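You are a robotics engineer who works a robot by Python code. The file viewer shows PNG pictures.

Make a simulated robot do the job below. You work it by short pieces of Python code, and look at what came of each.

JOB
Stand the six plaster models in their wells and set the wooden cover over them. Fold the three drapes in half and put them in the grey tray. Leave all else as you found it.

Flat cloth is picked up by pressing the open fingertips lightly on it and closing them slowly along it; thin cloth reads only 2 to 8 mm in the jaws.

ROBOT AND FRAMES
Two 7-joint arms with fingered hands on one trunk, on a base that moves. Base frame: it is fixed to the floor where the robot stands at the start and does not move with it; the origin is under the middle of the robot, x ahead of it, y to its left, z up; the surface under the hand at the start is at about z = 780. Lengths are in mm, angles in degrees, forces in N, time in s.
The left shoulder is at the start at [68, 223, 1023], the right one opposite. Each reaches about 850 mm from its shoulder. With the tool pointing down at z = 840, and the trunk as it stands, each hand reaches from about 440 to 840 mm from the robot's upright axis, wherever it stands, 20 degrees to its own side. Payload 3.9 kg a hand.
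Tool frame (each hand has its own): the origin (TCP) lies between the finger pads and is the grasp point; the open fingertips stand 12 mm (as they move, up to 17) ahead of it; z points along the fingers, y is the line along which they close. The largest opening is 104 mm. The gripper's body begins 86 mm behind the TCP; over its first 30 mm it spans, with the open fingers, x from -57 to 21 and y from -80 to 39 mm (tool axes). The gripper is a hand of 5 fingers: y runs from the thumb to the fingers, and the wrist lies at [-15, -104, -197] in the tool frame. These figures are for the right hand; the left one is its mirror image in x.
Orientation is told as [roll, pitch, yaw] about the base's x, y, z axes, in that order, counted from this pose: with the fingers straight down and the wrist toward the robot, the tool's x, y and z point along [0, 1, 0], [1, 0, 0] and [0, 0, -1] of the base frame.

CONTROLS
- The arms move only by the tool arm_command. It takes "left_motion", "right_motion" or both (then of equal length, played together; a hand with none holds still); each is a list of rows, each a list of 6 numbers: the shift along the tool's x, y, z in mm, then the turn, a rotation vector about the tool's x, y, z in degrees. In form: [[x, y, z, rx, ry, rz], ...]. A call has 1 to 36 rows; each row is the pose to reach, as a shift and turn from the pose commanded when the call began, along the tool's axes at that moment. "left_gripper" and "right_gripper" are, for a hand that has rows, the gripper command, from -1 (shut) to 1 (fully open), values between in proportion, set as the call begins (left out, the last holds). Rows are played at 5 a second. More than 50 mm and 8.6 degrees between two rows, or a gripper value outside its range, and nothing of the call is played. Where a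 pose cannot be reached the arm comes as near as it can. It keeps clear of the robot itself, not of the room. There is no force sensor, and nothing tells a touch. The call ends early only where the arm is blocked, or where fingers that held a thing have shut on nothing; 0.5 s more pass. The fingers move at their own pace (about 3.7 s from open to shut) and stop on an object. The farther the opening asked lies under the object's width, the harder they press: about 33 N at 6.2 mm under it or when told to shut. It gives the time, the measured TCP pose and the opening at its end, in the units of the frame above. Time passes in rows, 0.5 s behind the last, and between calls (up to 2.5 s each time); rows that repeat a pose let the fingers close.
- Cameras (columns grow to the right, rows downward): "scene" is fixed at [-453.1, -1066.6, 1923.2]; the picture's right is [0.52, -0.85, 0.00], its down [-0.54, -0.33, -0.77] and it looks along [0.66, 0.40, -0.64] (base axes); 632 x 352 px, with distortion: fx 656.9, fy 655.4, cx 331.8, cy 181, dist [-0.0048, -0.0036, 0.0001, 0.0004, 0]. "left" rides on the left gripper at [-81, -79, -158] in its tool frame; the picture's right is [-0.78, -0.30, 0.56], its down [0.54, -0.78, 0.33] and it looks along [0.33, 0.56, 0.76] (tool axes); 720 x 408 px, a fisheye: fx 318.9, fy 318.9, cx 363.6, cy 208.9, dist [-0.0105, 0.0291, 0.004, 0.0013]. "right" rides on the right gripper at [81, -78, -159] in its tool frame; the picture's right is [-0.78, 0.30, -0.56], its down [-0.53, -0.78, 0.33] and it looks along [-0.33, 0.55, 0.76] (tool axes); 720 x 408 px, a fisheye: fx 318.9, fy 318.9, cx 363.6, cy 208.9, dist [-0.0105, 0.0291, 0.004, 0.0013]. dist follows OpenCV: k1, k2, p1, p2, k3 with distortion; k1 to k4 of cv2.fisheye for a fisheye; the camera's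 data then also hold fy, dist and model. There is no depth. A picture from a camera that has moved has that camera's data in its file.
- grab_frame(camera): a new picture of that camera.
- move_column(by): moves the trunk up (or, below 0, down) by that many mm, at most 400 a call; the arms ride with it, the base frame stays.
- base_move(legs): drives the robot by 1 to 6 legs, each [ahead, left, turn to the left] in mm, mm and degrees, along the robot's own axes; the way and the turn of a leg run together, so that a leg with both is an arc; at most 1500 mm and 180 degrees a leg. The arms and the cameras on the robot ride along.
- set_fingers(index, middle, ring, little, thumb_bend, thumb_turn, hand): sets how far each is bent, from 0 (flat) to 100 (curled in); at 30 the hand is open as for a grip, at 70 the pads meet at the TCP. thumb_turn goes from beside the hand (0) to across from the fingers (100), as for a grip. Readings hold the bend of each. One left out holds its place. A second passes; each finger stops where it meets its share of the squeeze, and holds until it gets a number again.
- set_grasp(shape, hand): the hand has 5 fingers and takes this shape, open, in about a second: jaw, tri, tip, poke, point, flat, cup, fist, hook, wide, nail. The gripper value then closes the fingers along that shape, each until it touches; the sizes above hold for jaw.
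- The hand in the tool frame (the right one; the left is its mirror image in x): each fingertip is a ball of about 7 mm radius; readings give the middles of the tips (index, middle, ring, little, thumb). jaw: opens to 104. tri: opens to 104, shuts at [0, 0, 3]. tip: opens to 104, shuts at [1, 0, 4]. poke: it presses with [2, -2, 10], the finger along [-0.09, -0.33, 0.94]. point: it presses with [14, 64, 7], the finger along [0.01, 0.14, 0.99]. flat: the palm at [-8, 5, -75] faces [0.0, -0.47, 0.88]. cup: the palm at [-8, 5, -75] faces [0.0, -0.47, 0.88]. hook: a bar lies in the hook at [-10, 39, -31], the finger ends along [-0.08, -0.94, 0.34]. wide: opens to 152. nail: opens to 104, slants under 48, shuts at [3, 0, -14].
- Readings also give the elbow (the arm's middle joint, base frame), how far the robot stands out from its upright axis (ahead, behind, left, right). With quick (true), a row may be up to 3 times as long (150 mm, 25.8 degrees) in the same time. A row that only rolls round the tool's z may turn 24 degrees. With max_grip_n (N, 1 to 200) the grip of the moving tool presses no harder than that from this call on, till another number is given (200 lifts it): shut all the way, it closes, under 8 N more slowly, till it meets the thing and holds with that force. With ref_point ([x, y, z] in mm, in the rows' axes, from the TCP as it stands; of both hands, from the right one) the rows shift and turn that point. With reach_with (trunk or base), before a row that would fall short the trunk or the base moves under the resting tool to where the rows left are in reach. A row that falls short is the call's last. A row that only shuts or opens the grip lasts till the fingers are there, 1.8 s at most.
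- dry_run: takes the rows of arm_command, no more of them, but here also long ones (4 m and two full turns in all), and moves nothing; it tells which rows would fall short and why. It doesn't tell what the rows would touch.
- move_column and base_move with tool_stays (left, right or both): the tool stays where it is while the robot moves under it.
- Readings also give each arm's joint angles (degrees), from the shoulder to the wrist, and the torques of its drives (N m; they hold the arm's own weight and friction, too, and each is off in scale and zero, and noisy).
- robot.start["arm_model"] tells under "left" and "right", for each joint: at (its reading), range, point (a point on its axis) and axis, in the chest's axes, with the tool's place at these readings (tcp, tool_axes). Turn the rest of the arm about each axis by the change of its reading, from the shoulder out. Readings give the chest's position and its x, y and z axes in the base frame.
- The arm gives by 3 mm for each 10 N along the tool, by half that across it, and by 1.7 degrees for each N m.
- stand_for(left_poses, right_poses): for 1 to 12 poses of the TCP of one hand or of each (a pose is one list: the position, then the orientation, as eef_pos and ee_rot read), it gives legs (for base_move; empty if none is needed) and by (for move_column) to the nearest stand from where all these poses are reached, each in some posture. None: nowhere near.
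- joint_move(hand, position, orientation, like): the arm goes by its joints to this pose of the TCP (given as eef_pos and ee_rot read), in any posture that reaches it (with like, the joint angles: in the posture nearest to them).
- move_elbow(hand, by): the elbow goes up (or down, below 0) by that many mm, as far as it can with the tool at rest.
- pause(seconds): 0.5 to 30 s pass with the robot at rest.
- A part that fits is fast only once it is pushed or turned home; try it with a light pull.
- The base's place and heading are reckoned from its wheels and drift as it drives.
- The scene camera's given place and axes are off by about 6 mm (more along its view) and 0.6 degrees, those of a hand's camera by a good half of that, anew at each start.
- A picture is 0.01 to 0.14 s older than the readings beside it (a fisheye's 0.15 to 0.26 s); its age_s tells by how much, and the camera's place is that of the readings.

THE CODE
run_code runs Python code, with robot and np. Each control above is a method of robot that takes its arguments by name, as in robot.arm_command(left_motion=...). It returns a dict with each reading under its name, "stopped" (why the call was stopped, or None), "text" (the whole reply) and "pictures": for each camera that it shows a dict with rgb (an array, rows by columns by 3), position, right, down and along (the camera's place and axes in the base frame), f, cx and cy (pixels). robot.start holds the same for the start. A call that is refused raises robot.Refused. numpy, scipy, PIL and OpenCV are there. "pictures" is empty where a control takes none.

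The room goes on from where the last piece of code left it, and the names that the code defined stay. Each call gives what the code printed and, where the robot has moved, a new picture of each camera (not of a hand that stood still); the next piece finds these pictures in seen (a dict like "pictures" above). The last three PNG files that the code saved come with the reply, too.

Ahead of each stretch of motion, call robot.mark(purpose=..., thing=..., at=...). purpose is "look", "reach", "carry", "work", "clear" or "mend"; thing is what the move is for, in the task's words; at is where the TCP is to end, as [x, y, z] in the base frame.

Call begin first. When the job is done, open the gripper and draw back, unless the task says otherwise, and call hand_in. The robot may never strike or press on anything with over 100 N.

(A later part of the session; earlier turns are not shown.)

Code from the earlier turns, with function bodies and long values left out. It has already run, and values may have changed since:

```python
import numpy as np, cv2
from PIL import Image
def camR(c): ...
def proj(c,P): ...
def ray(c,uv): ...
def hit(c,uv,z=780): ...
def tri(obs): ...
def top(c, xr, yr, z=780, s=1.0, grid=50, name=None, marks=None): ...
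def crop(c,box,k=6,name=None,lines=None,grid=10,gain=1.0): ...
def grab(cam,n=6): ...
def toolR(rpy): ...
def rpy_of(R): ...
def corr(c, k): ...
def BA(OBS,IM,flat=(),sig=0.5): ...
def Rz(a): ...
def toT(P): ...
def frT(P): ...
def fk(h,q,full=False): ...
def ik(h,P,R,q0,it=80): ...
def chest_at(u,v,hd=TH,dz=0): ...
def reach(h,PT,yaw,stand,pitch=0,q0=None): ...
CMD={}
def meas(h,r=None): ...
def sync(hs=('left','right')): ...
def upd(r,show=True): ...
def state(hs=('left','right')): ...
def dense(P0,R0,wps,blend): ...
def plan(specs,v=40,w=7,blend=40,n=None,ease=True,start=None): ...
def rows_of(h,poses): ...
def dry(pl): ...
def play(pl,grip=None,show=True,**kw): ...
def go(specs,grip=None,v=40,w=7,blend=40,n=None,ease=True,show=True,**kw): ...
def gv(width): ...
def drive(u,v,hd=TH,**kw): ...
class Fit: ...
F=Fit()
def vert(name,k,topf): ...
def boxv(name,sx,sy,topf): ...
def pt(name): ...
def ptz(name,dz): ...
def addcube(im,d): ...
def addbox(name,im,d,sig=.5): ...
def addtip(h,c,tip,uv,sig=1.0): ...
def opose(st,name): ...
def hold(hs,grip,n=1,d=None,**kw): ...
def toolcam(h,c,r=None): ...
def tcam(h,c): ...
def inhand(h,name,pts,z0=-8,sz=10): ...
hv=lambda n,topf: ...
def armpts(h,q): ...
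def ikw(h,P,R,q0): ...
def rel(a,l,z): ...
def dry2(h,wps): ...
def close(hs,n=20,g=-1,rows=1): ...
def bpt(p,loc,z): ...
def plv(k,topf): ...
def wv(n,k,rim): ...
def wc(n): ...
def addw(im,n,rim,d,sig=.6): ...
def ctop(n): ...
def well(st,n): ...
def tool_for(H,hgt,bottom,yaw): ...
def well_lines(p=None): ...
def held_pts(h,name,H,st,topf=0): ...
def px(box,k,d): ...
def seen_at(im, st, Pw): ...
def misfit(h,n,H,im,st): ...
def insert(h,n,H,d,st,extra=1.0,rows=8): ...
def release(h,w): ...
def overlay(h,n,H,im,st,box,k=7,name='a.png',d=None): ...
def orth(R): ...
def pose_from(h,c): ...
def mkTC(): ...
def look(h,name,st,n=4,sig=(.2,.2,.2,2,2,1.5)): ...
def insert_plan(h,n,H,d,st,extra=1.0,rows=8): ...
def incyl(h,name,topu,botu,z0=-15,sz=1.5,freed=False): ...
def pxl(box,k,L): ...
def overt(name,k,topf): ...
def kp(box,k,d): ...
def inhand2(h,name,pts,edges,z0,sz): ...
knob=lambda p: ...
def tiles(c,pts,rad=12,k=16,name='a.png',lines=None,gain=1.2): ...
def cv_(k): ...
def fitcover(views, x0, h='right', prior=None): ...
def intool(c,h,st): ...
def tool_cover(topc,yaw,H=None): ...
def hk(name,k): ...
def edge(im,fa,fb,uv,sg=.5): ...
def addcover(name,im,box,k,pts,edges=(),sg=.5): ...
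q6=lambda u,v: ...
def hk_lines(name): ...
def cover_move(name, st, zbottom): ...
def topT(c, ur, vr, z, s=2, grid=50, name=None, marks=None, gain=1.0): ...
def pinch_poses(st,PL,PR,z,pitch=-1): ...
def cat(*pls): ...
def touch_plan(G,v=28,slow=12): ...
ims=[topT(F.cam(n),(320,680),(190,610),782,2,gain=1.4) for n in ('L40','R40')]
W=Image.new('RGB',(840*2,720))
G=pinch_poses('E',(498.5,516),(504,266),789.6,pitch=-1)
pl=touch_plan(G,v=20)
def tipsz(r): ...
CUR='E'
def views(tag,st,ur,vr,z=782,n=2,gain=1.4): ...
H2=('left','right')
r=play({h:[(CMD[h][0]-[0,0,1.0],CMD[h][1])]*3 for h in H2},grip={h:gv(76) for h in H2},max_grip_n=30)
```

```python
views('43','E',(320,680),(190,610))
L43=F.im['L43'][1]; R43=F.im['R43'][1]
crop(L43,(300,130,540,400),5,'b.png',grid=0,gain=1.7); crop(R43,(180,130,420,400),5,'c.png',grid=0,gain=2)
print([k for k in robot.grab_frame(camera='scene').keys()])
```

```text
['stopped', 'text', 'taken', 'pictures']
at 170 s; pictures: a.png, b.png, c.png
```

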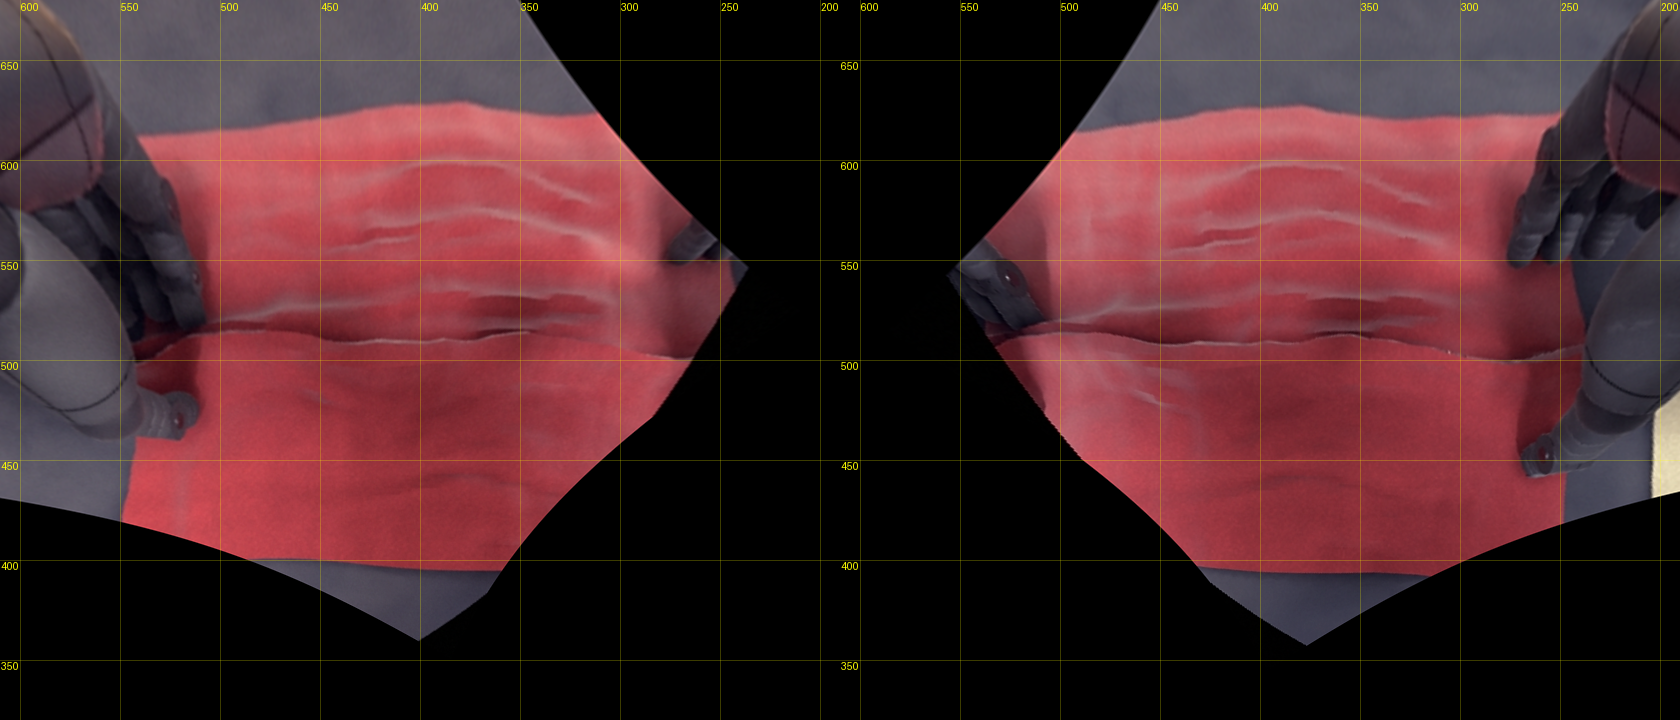

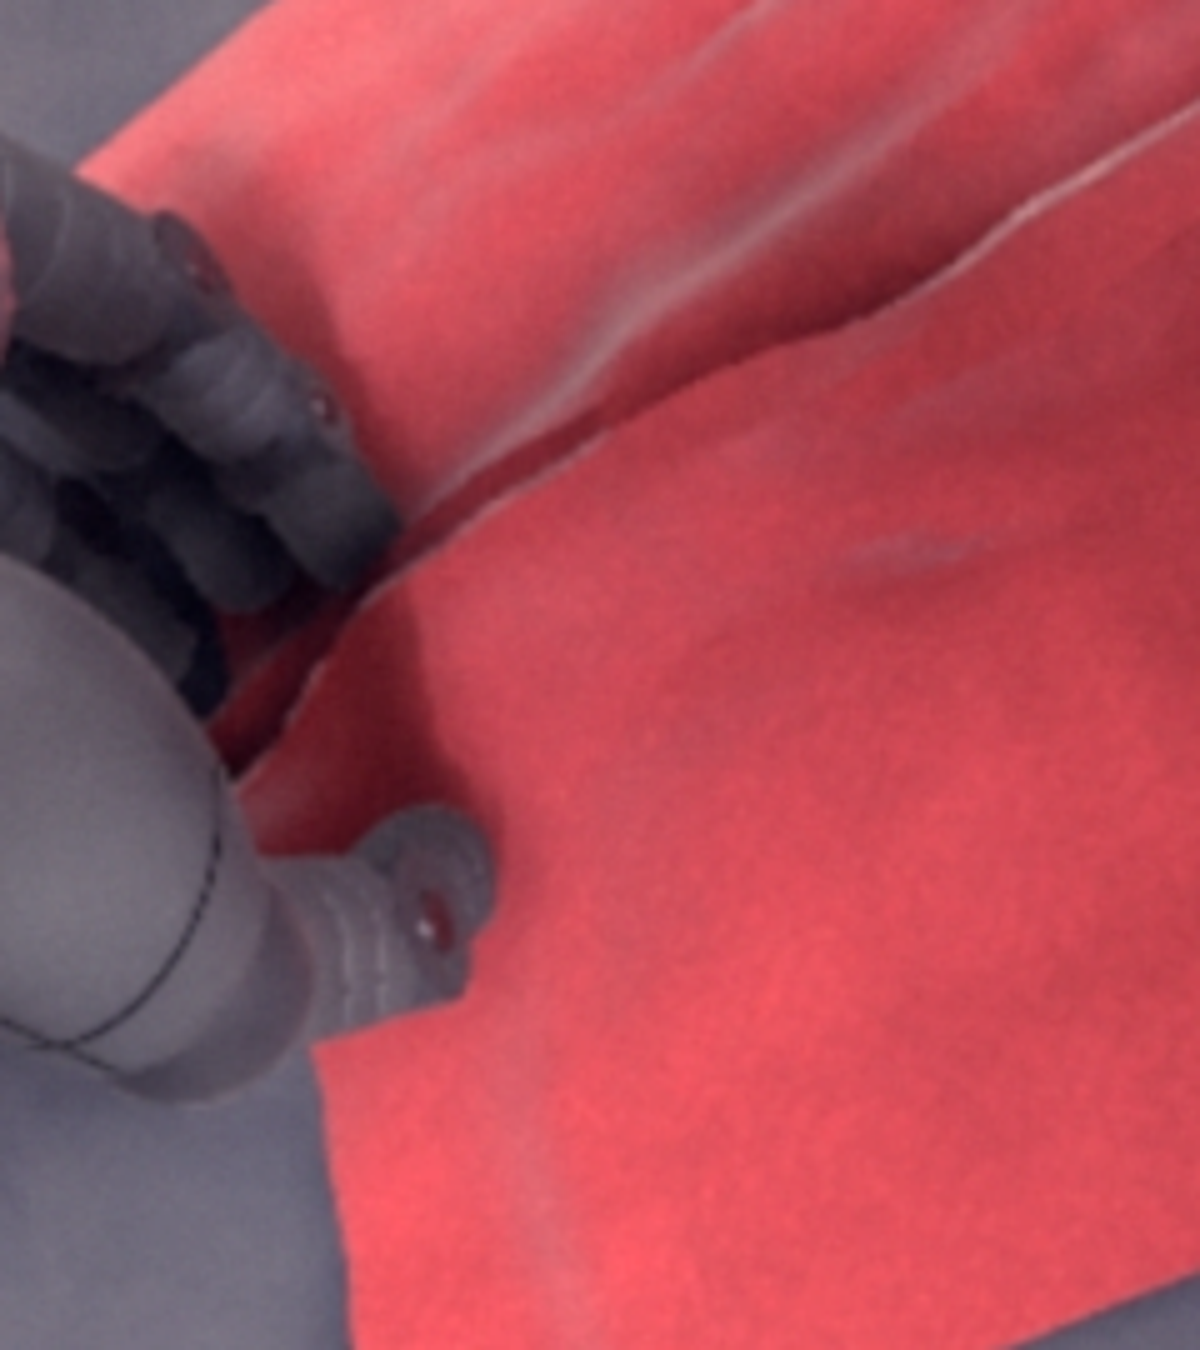

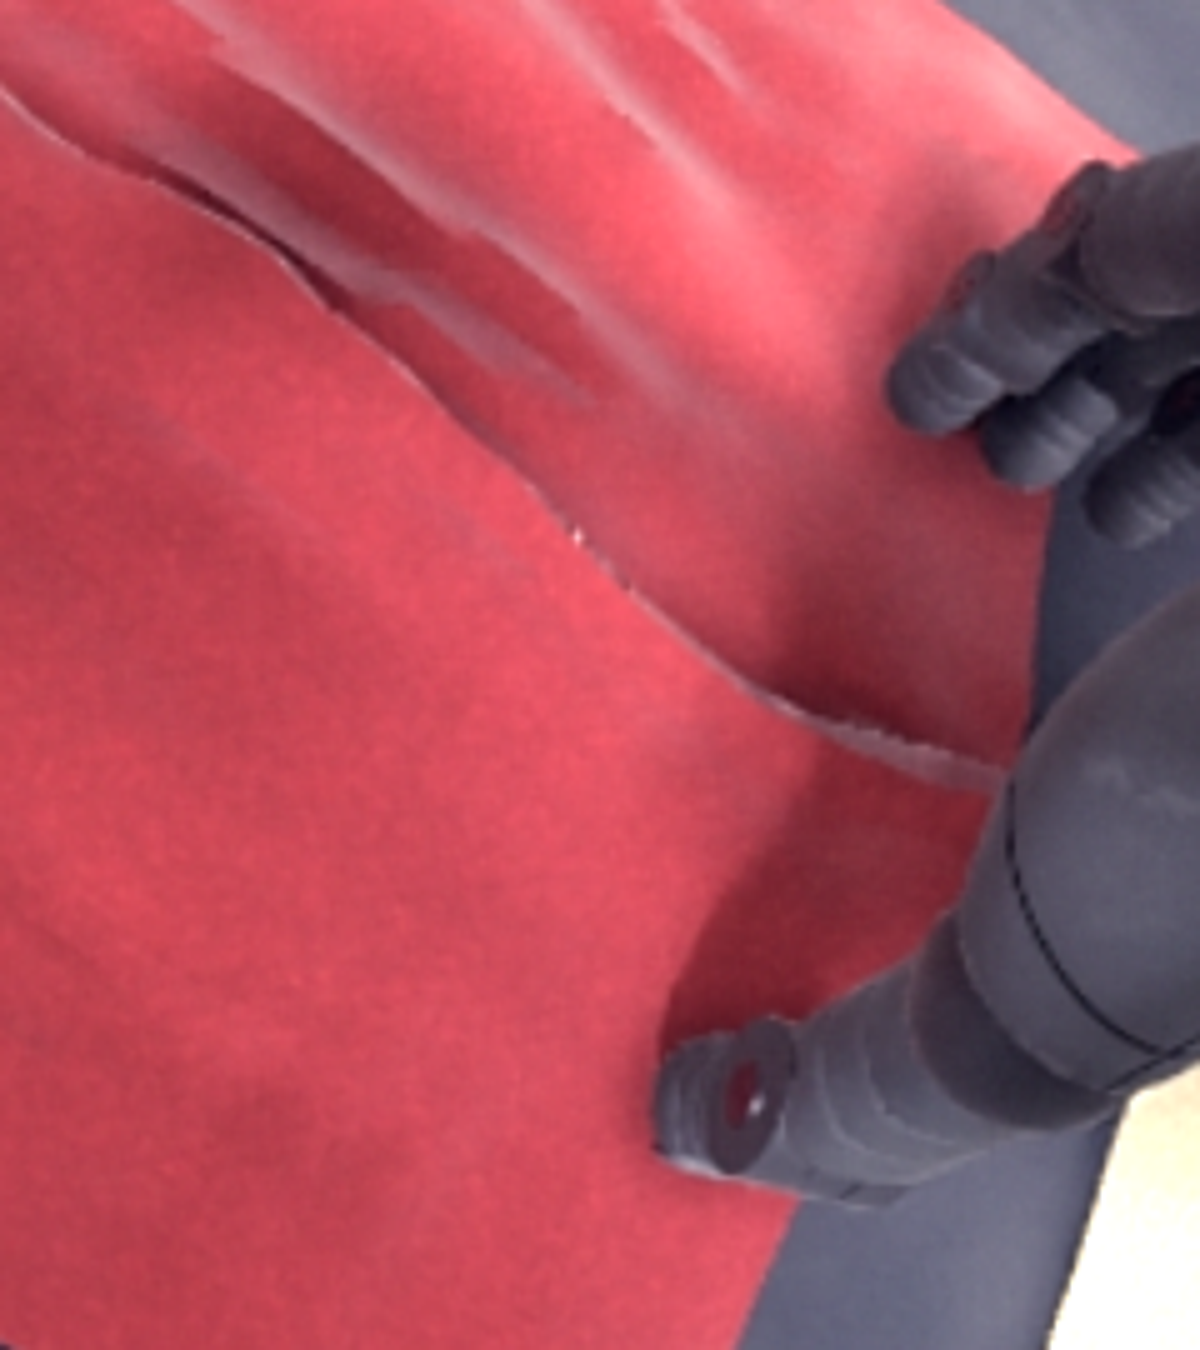

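```python
r=play({h:[CMD[h]]*14 for h in H2},grip={h:-1 for h in H2},max_grip_n=30)
tipsz(r); print([r[h+'_fingertips'] for h in H2])
views('44','E',(320,680),(190,610))
L44=F.im['L44'][1]; R44=F.im['R44'][1]
crop(L44,(300,130,540,400),5,'b.png',grid=0,gain=1.7); crop(R44,(180,130,420,400),5,'c.png',grid=0,gain=2)
```

```text
left [626.8, 356.1, 793.4] [0.0, -1.4, -15.5] w 0.0 q [96.3, 44.6, -91.9, 125.8, 45.4, -83.7, 85.7]
right [560.1, 114.5, 792.1] [0.2, -0.9, -15.5] w 75.6 q [96.6, 43.1, -92.2, 123.8, 46.2, -81.4, 83.5]
t 178.2 base [120.3, 371.8, -16.9] chest [149.0, 363.5, 1034.0]
left err [0.7 0.5 4.8] rows 14
right err [ 0.5 -0.1  3.5] rows 14
left w 0.0 dz 4.8 tips (u,v,zlow) [[510.0, 510.4, 780.2], [498.7, 528.4, 784.5], [498.3, 542.9, 785.8], [496.0, 512.6, 784.8]]
right w 75.6 dz 3.5 tips (u,v,zlow) [[549.2, 273.9, 781.9], [550.3, 255.9, 782.5], [550.8, 239.0, 785.4], [458.3, 265.1, 781.4]]
[[[-6.5, 10.7, 6.5], [11.8, -0.1, 1.9], [26.3, -0.2, 0.6], [43.2, 1.7, -12.1], [-4.0, -3.1, 1.5]], [[6.9, 44.8, 3.9], [-11.1, 45.6, 3.3], [-28.0, 45.8, 0.3], [-43.7, 46.8, -14.4], [0.0, -46.2, 3.0]]]
at 178 s; pictures: scene, right, left, a.png, b.png, c.png
```

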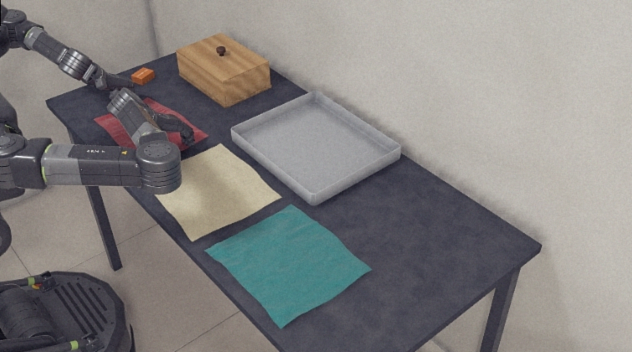

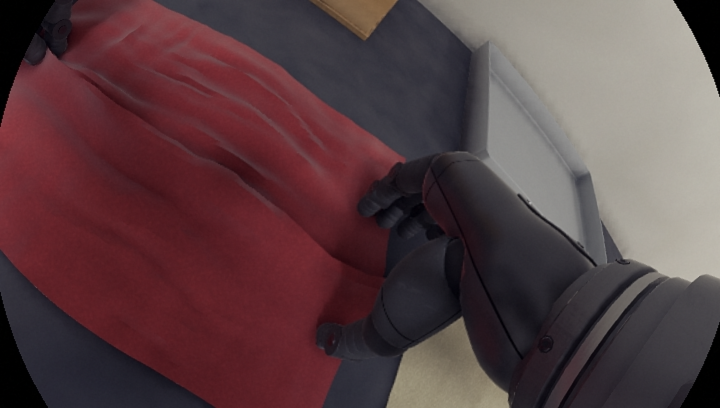

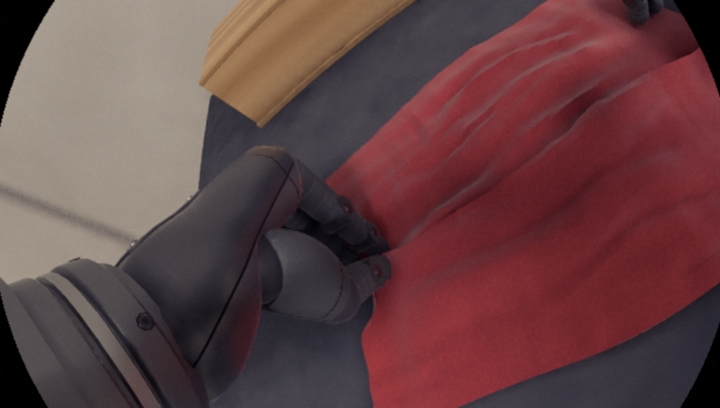

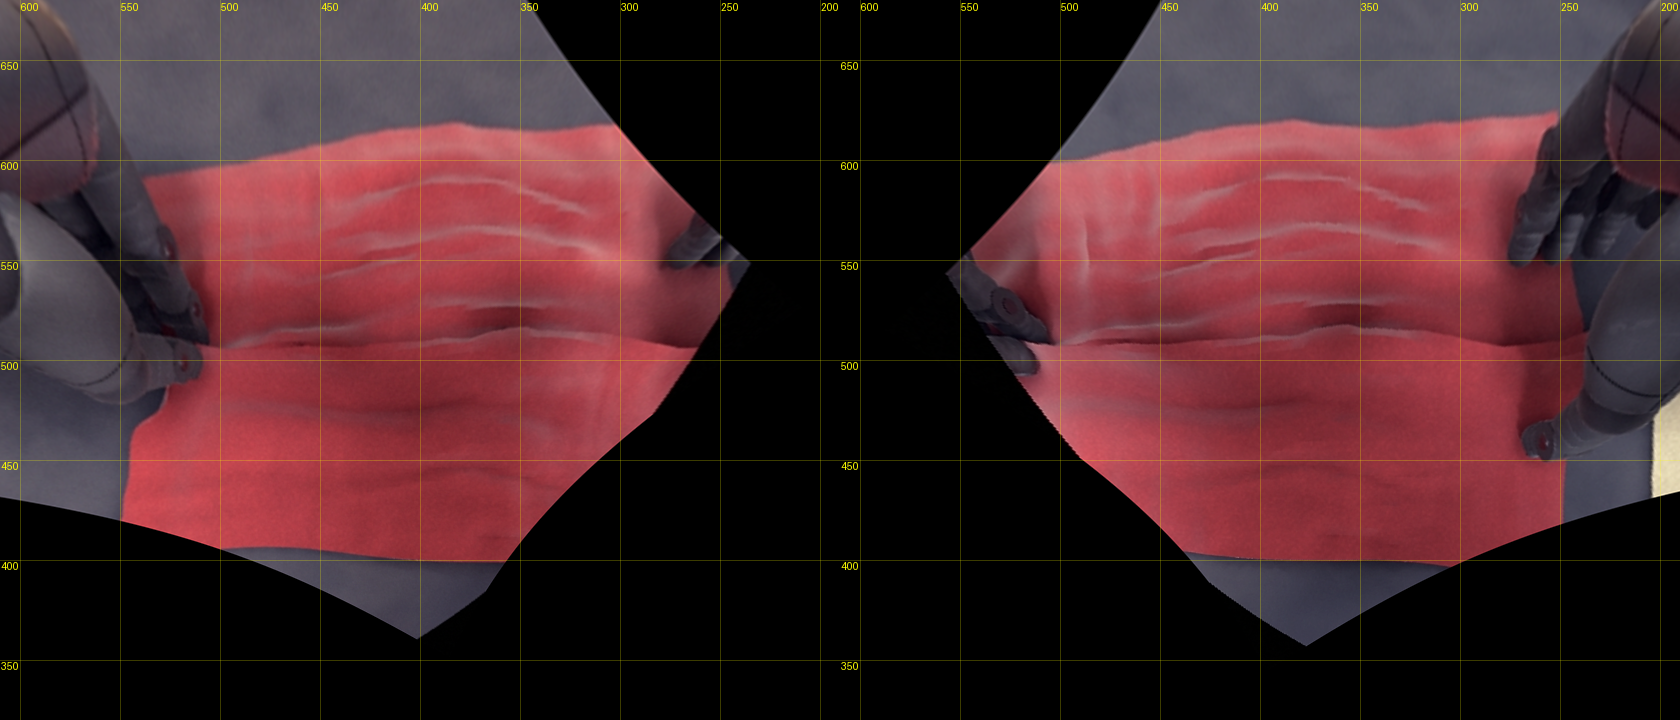

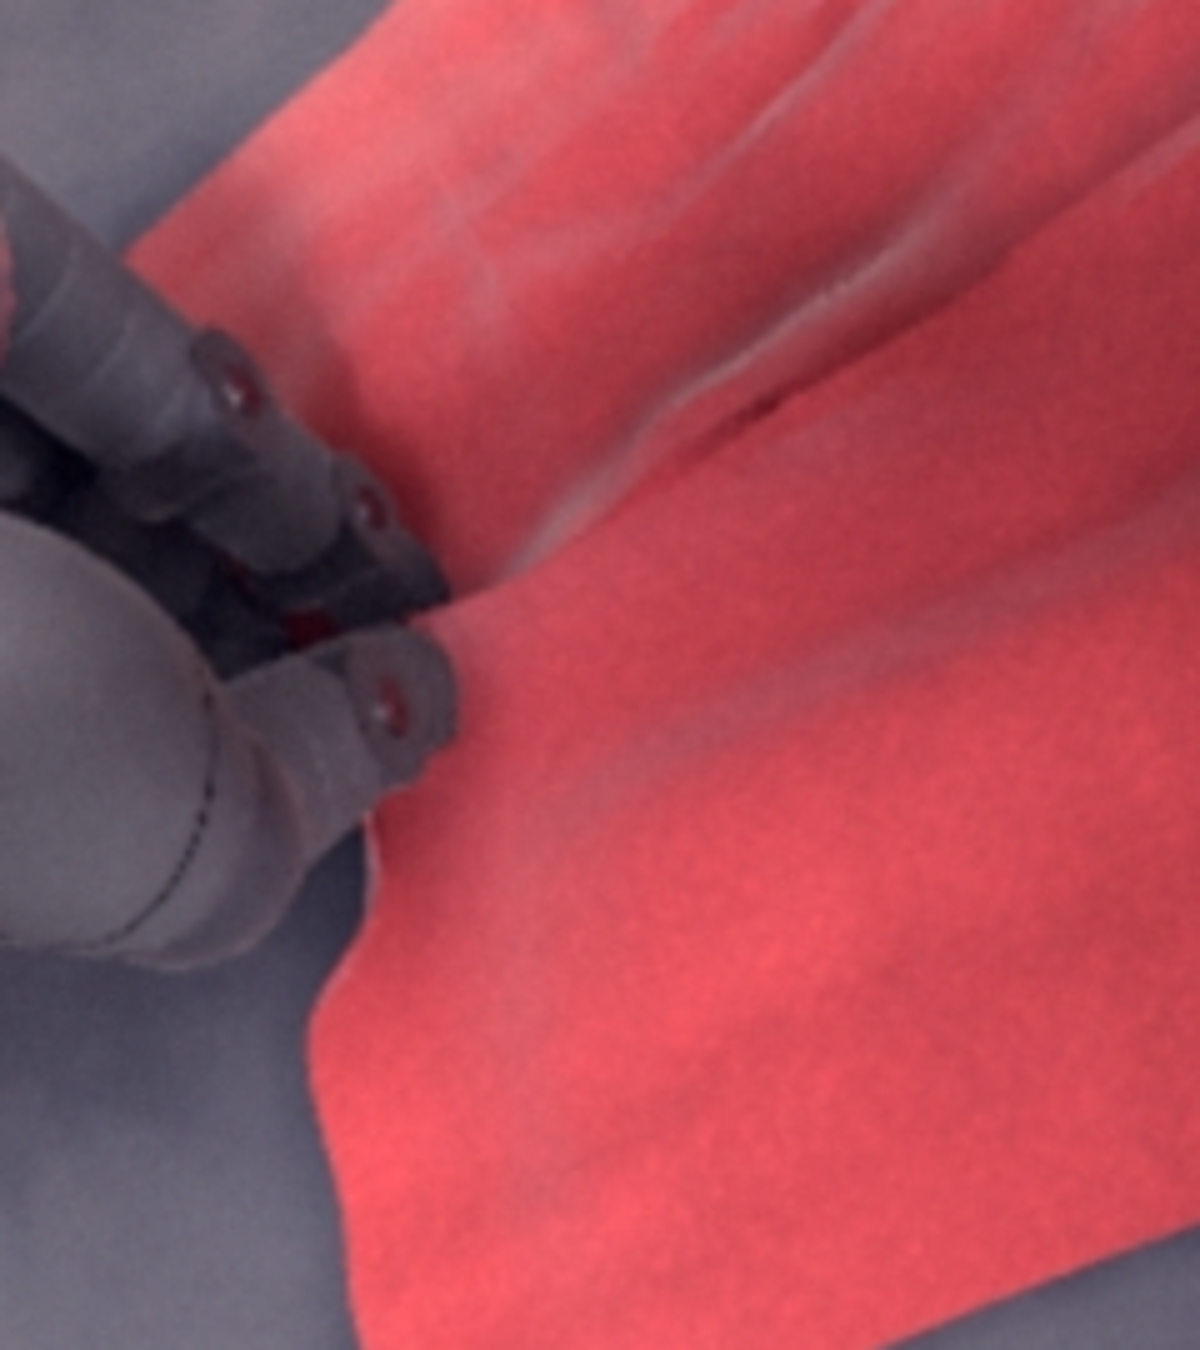

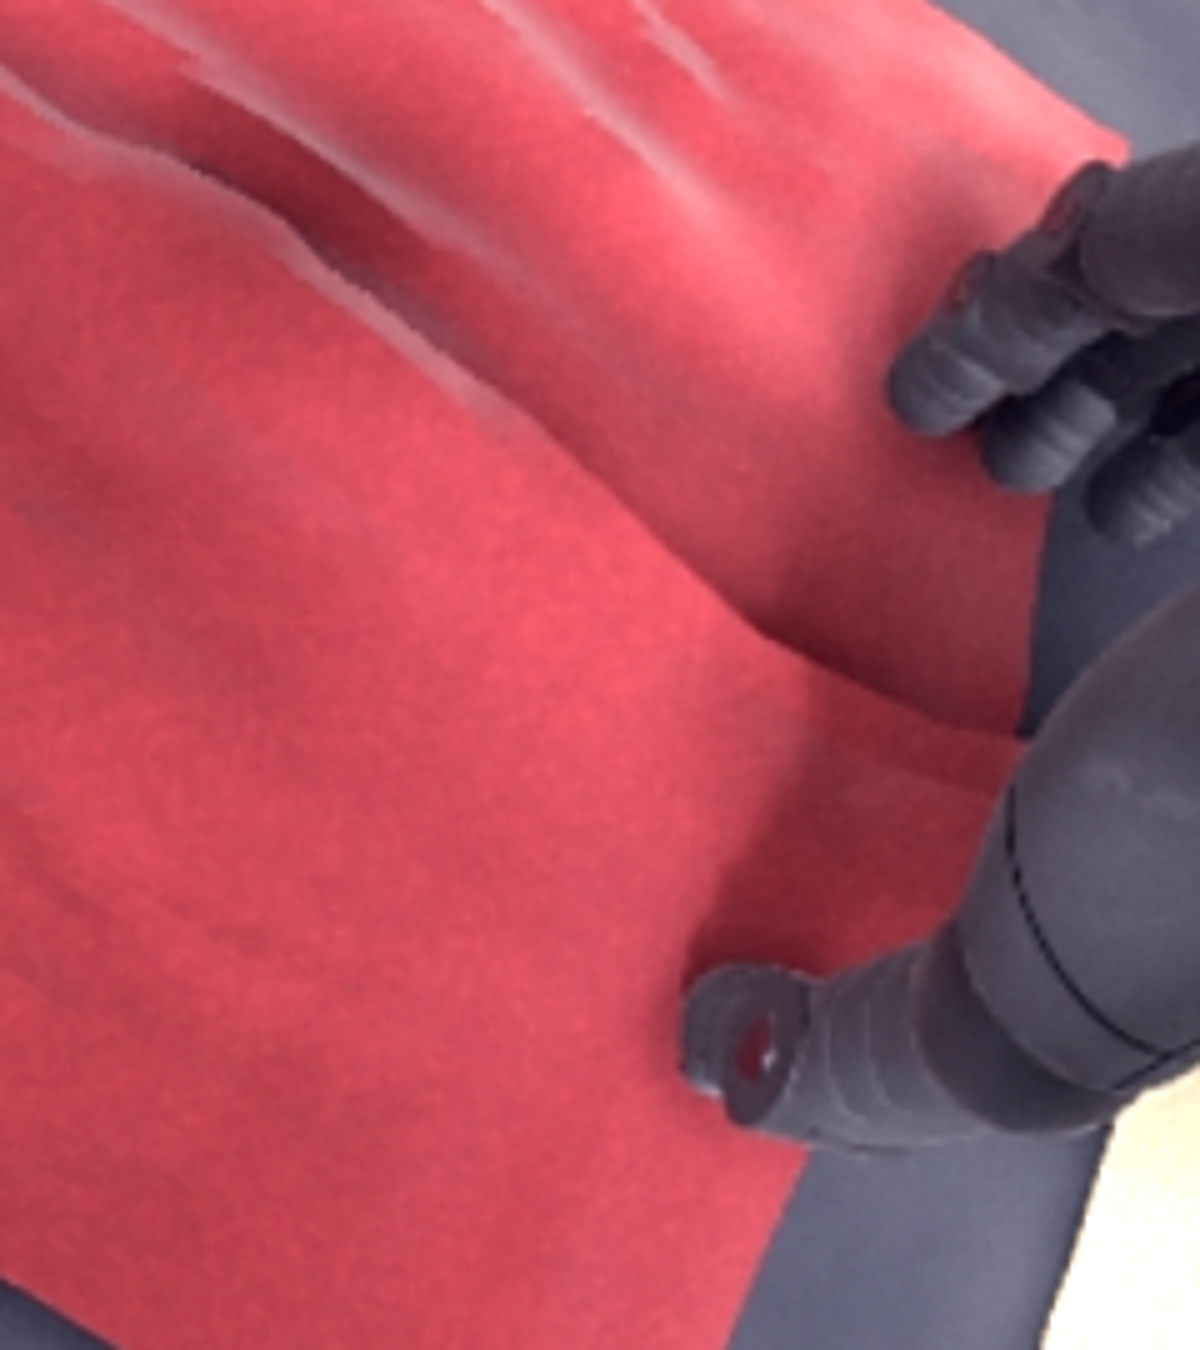

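```python
P,R=CMD['right']; du=frT([1,0,0])
rows=[(P+du*7*min(1,(i+1)/6)+[0,0,1.6*min(1,(i+1)/2)],R) for i in range(12)]
robot.mark(purpose='work',thing='red drape',at=np.round(rows[-1][0],1).tolist())
r=play({'right':rows})
tipsz(r); print([r[h+'_fingertips'] for h in H2])
views('45','E',(320,680),(190,610))
L45=F.im['L45'][1]; R45=F.im['R45'][1]
crop(R45,(180,130,420,400),5,'c.png',grid=0,gain=2)
```

```text
right [564.9, 113.3, 792.1] [0.1, -0.9, -15.6] w 75.6 q [96.5, 42.8, -92.0, 122.7, 46.4, -81.0, 82.8]
t 180.9 base [120.3, 371.8, -16.9] chest [148.6, 363.6, 1034.0]
right err [-1.4  0.8  1.9] rows 12
left w 0.0 dz 4.8 tips (u,v,zlow) [[509.9, 510.4, 780.2], [498.6, 528.4, 784.5], [498.1, 542.9, 785.8], [495.9, 512.5, 784.8]]
right w 75.6 dz 1.9 tips (u,v,zlow) [[554.1, 274.0, 781.9], [556.1, 256.5, 781.6], [555.7, 239.1, 785.5], [463.3, 265.4, 781.4]]
[[[-6.5, 10.7, 6.5], [11.8, -0.1, 1.9], [26.3, -0.2, 0.6], [43.2, 1.7, -12.1], [-4.0, -3.1, 1.5]], [[6.9, 44.8, 3.9], [-10.7, 46.4, 4.2], [-28.0, 45.8, 0.3], [-43.7, 46.8, -14.4], [0.0, -46.2, 3.0]]]
at 181 s; pictures: scene, right, a.png, c.png
```

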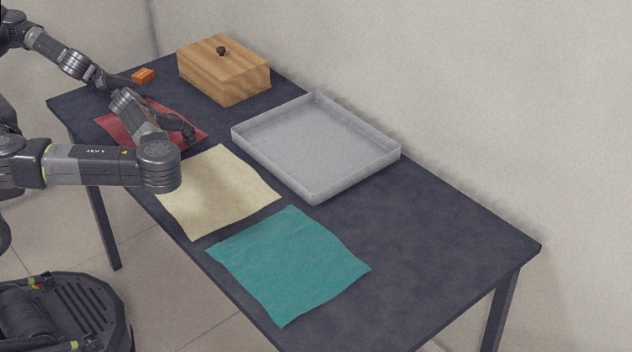

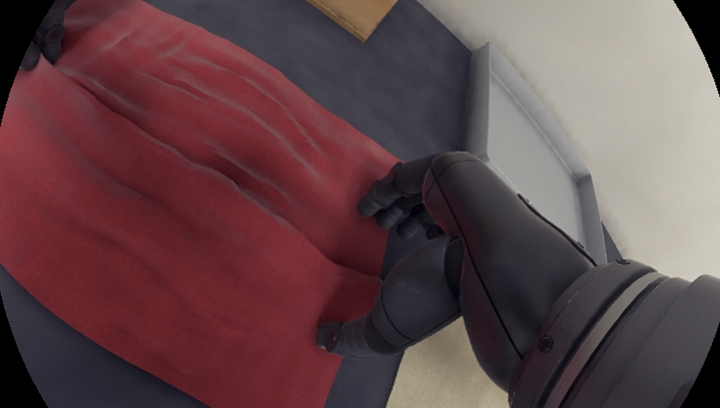

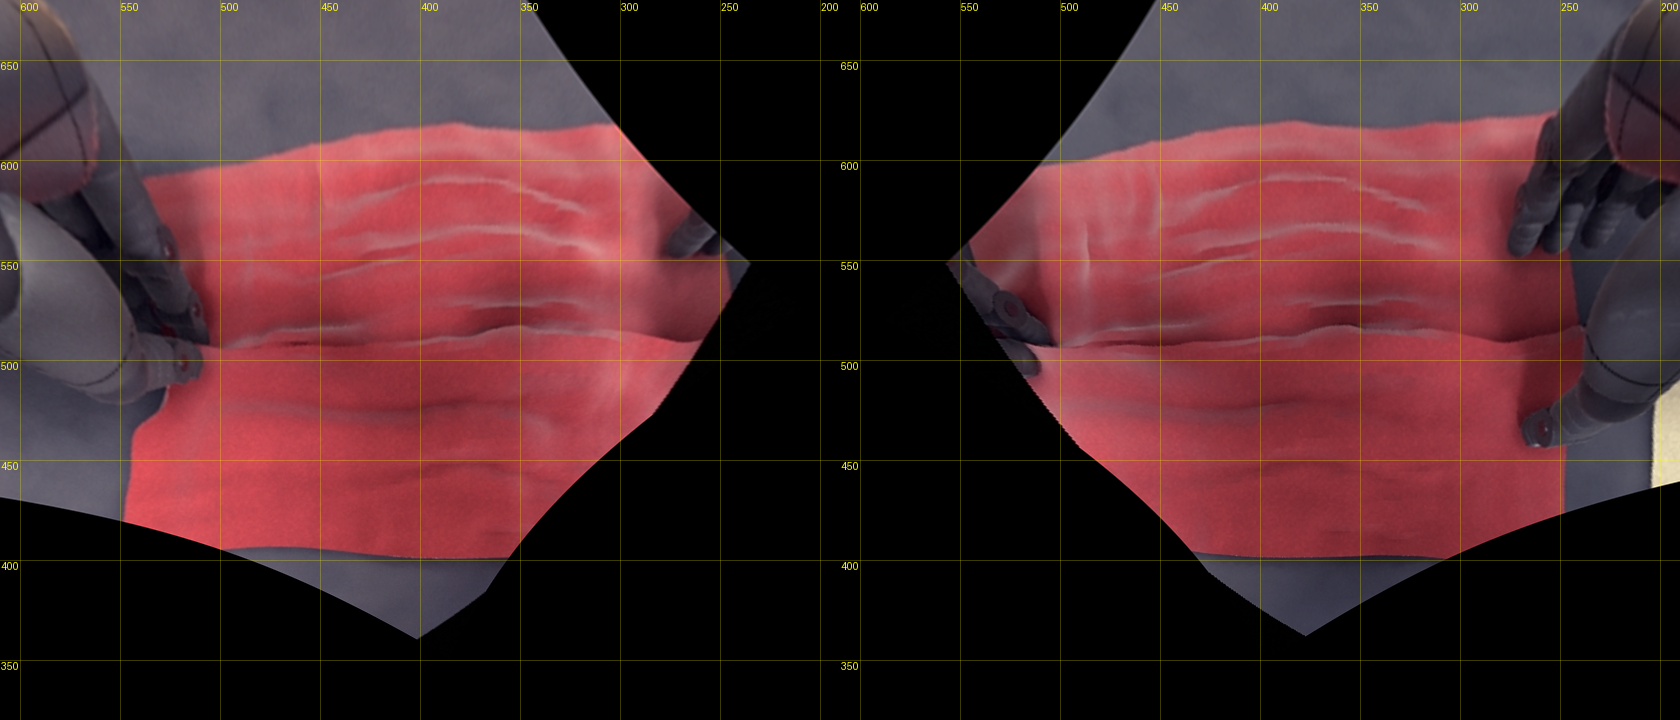

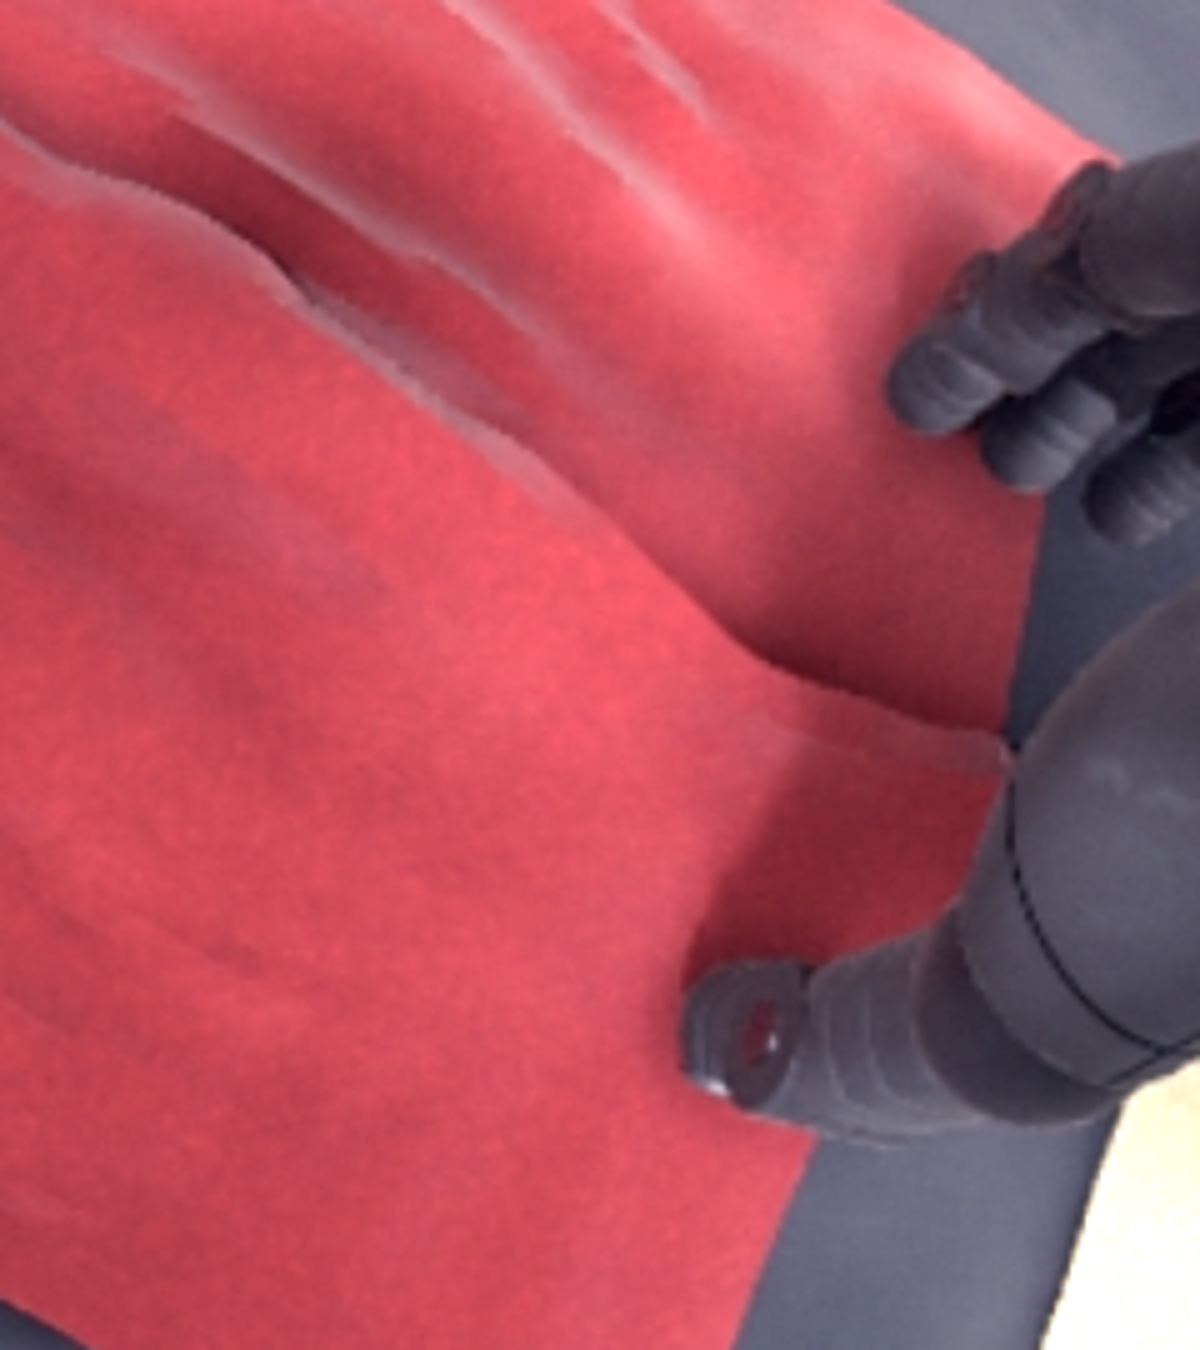

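```python
r=upd(robot.arm_command(right_motion=[[0]*6],right_gripper=-0.9,max_grip_n=200),['right'])
tipsz(r); print(r['right_fingertips'],r['right_bend'],r['right_joint torques'])
views('46','E',(320,680),(190,610))
R46=F.im['R46'][1]
crop(R46,(180,130,420,400),5,'c.png',grid=0,gain=2)
```

```text
right [565.9, 113.0, 792.2] [0.2, -0.9, -15.6] w 75.2 q [96.5, 42.8, -92.0, 122.5, 46.5, -80.9, 82.7]
t 186.2 base [120.3, 371.8, -16.9] chest [148.9, 363.6, 1034.0]
left w 0.0 dz 4.8 tips (u,v,zlow) [[509.9, 510.3, 780.2], [498.6, 528.4, 784.5], [498.2, 542.9, 785.8], [495.9, 512.5, 784.8]]
right w 75.2 dz 2.0 tips (u,v,zlow) [[555.2, 274.0, 782.0], [555.6, 256.1, 781.4], [556.8, 239.1, 785.5], [464.3, 265.4, 781.5]]
[[6.9, 44.8, 3.9], [-11.0, 44.9, 4.5], [-28.0, 45.8, 0.3], [-43.7, 46.8, -14.4], [0.0, -46.2, 3.0]] [41.0, 41.0, 41.0, 42.0, 41.0, 99.0] [12.2, 1.17, 4.8, 0.11, -0.73, -0.03, -0.02]
at 186 s; pictures: scene, a.png, c.png
```

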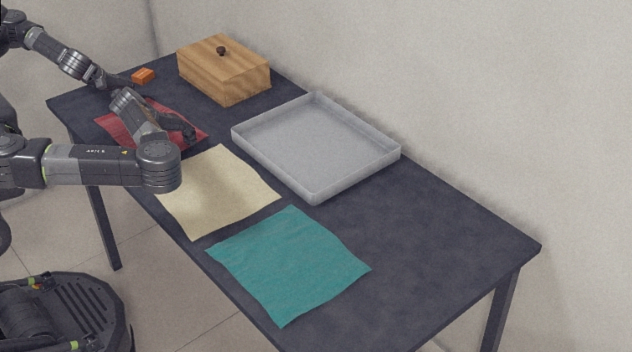

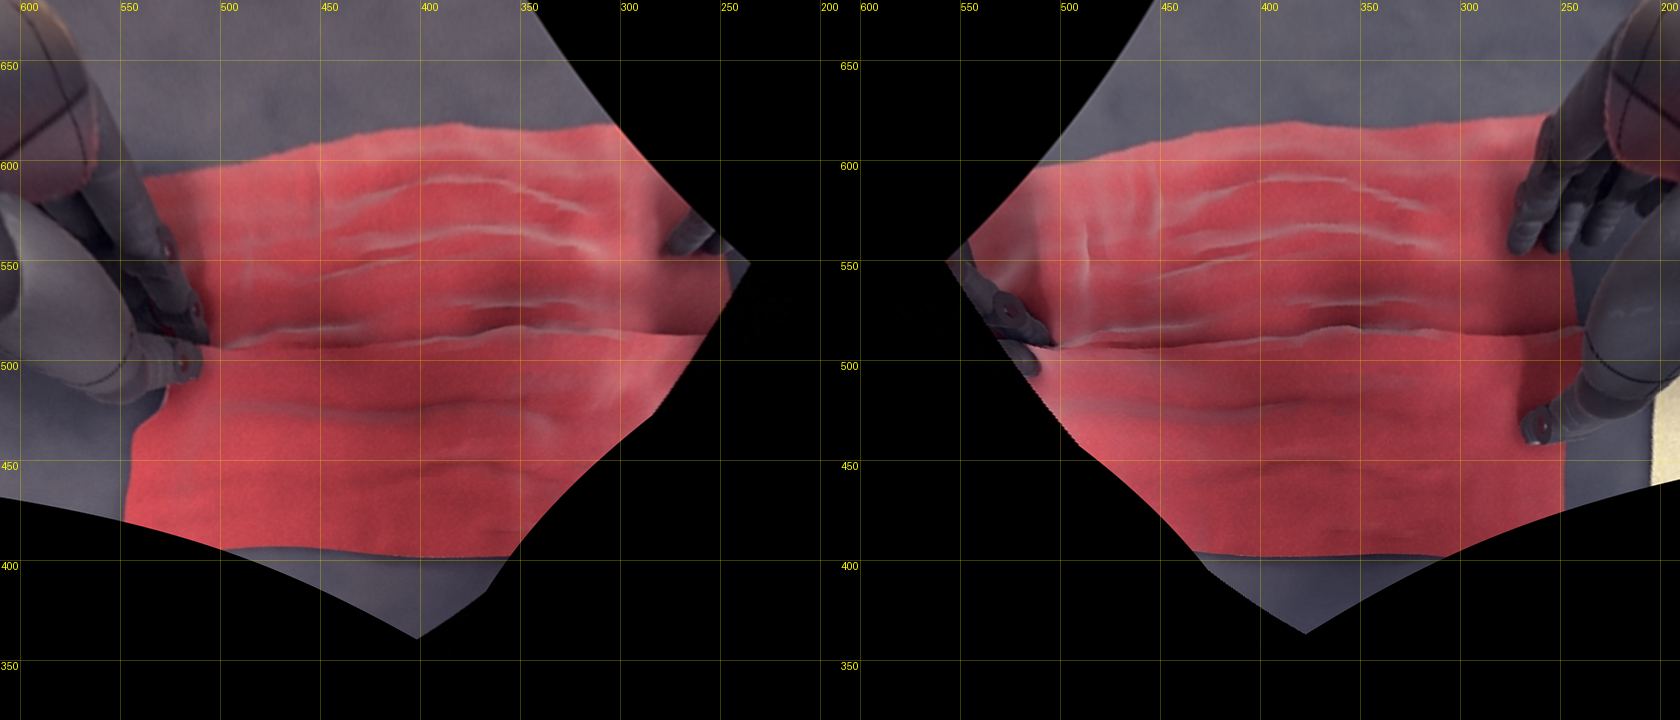

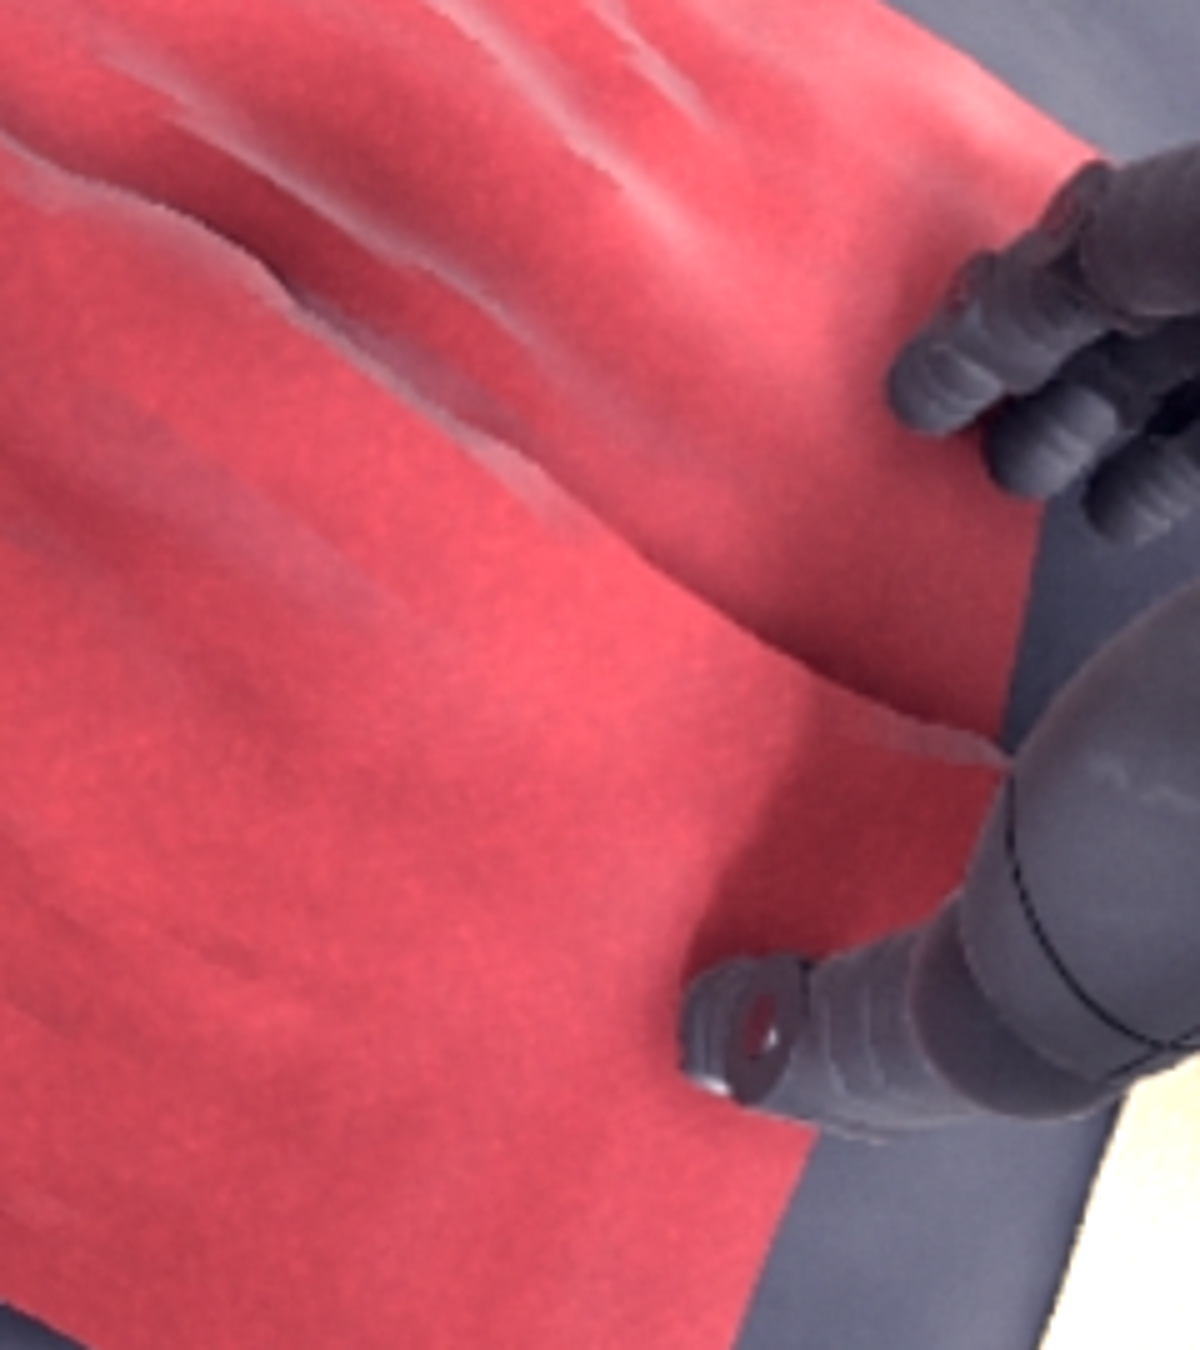

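```python
P,R=CMD['right']
rows=[(P+[0,0,1.3],R) for i in range(8)]
r=play({'right':rows},grip={'right':-1})
tipsz(r); print(r['right_fingertips'],r['right_bend'],r['right_joint torques'])
views('47','E',(320,680),(190,610))
R47=F.im['R47'][1]
crop(R47,(180,130,420,400),5,'c.png',grid=0,gain=2)
```

```text
right [565.7, 112.6, 792.2] [0.2, -1.0, -15.6] w 74.5 q [96.5, 42.9, -92.0, 122.7, 46.4, -81.0, 82.8]
t 187.9 base [120.3, 371.8, -16.9] chest [149.2, 363.5, 1034.0]
right err [-0.6  0.1  0.7] rows 8
left w 0.0 dz 4.8 tips (u,v,zlow) [[509.9, 510.3, 780.2], [498.6, 528.4, 784.5], [498.2, 542.9, 785.8], [495.9, 512.5, 784.8]]
right w 74.5 dz 0.7 tips (u,v,zlow) [[555.1, 273.6, 782.1], [555.6, 255.7, 781.4], [556.7, 238.7, 785.6], [464.2, 265.0, 781.4]]
[[6.9, 44.8, 3.9], [-11.0, 44.9, 4.5], [-28.0, 45.8, 0.3], [-43.7, 46.8, -14.4], [0.0, -46.2, 3.0]] [41.0, 41.0, 41.0, 42.0, 42.0, 99.0] [13.31, 1.39, 5.63, 0.09, -0.76, -0.05, -0.04]
at 188 s; pictures: scene, right, a.png, c.png
```

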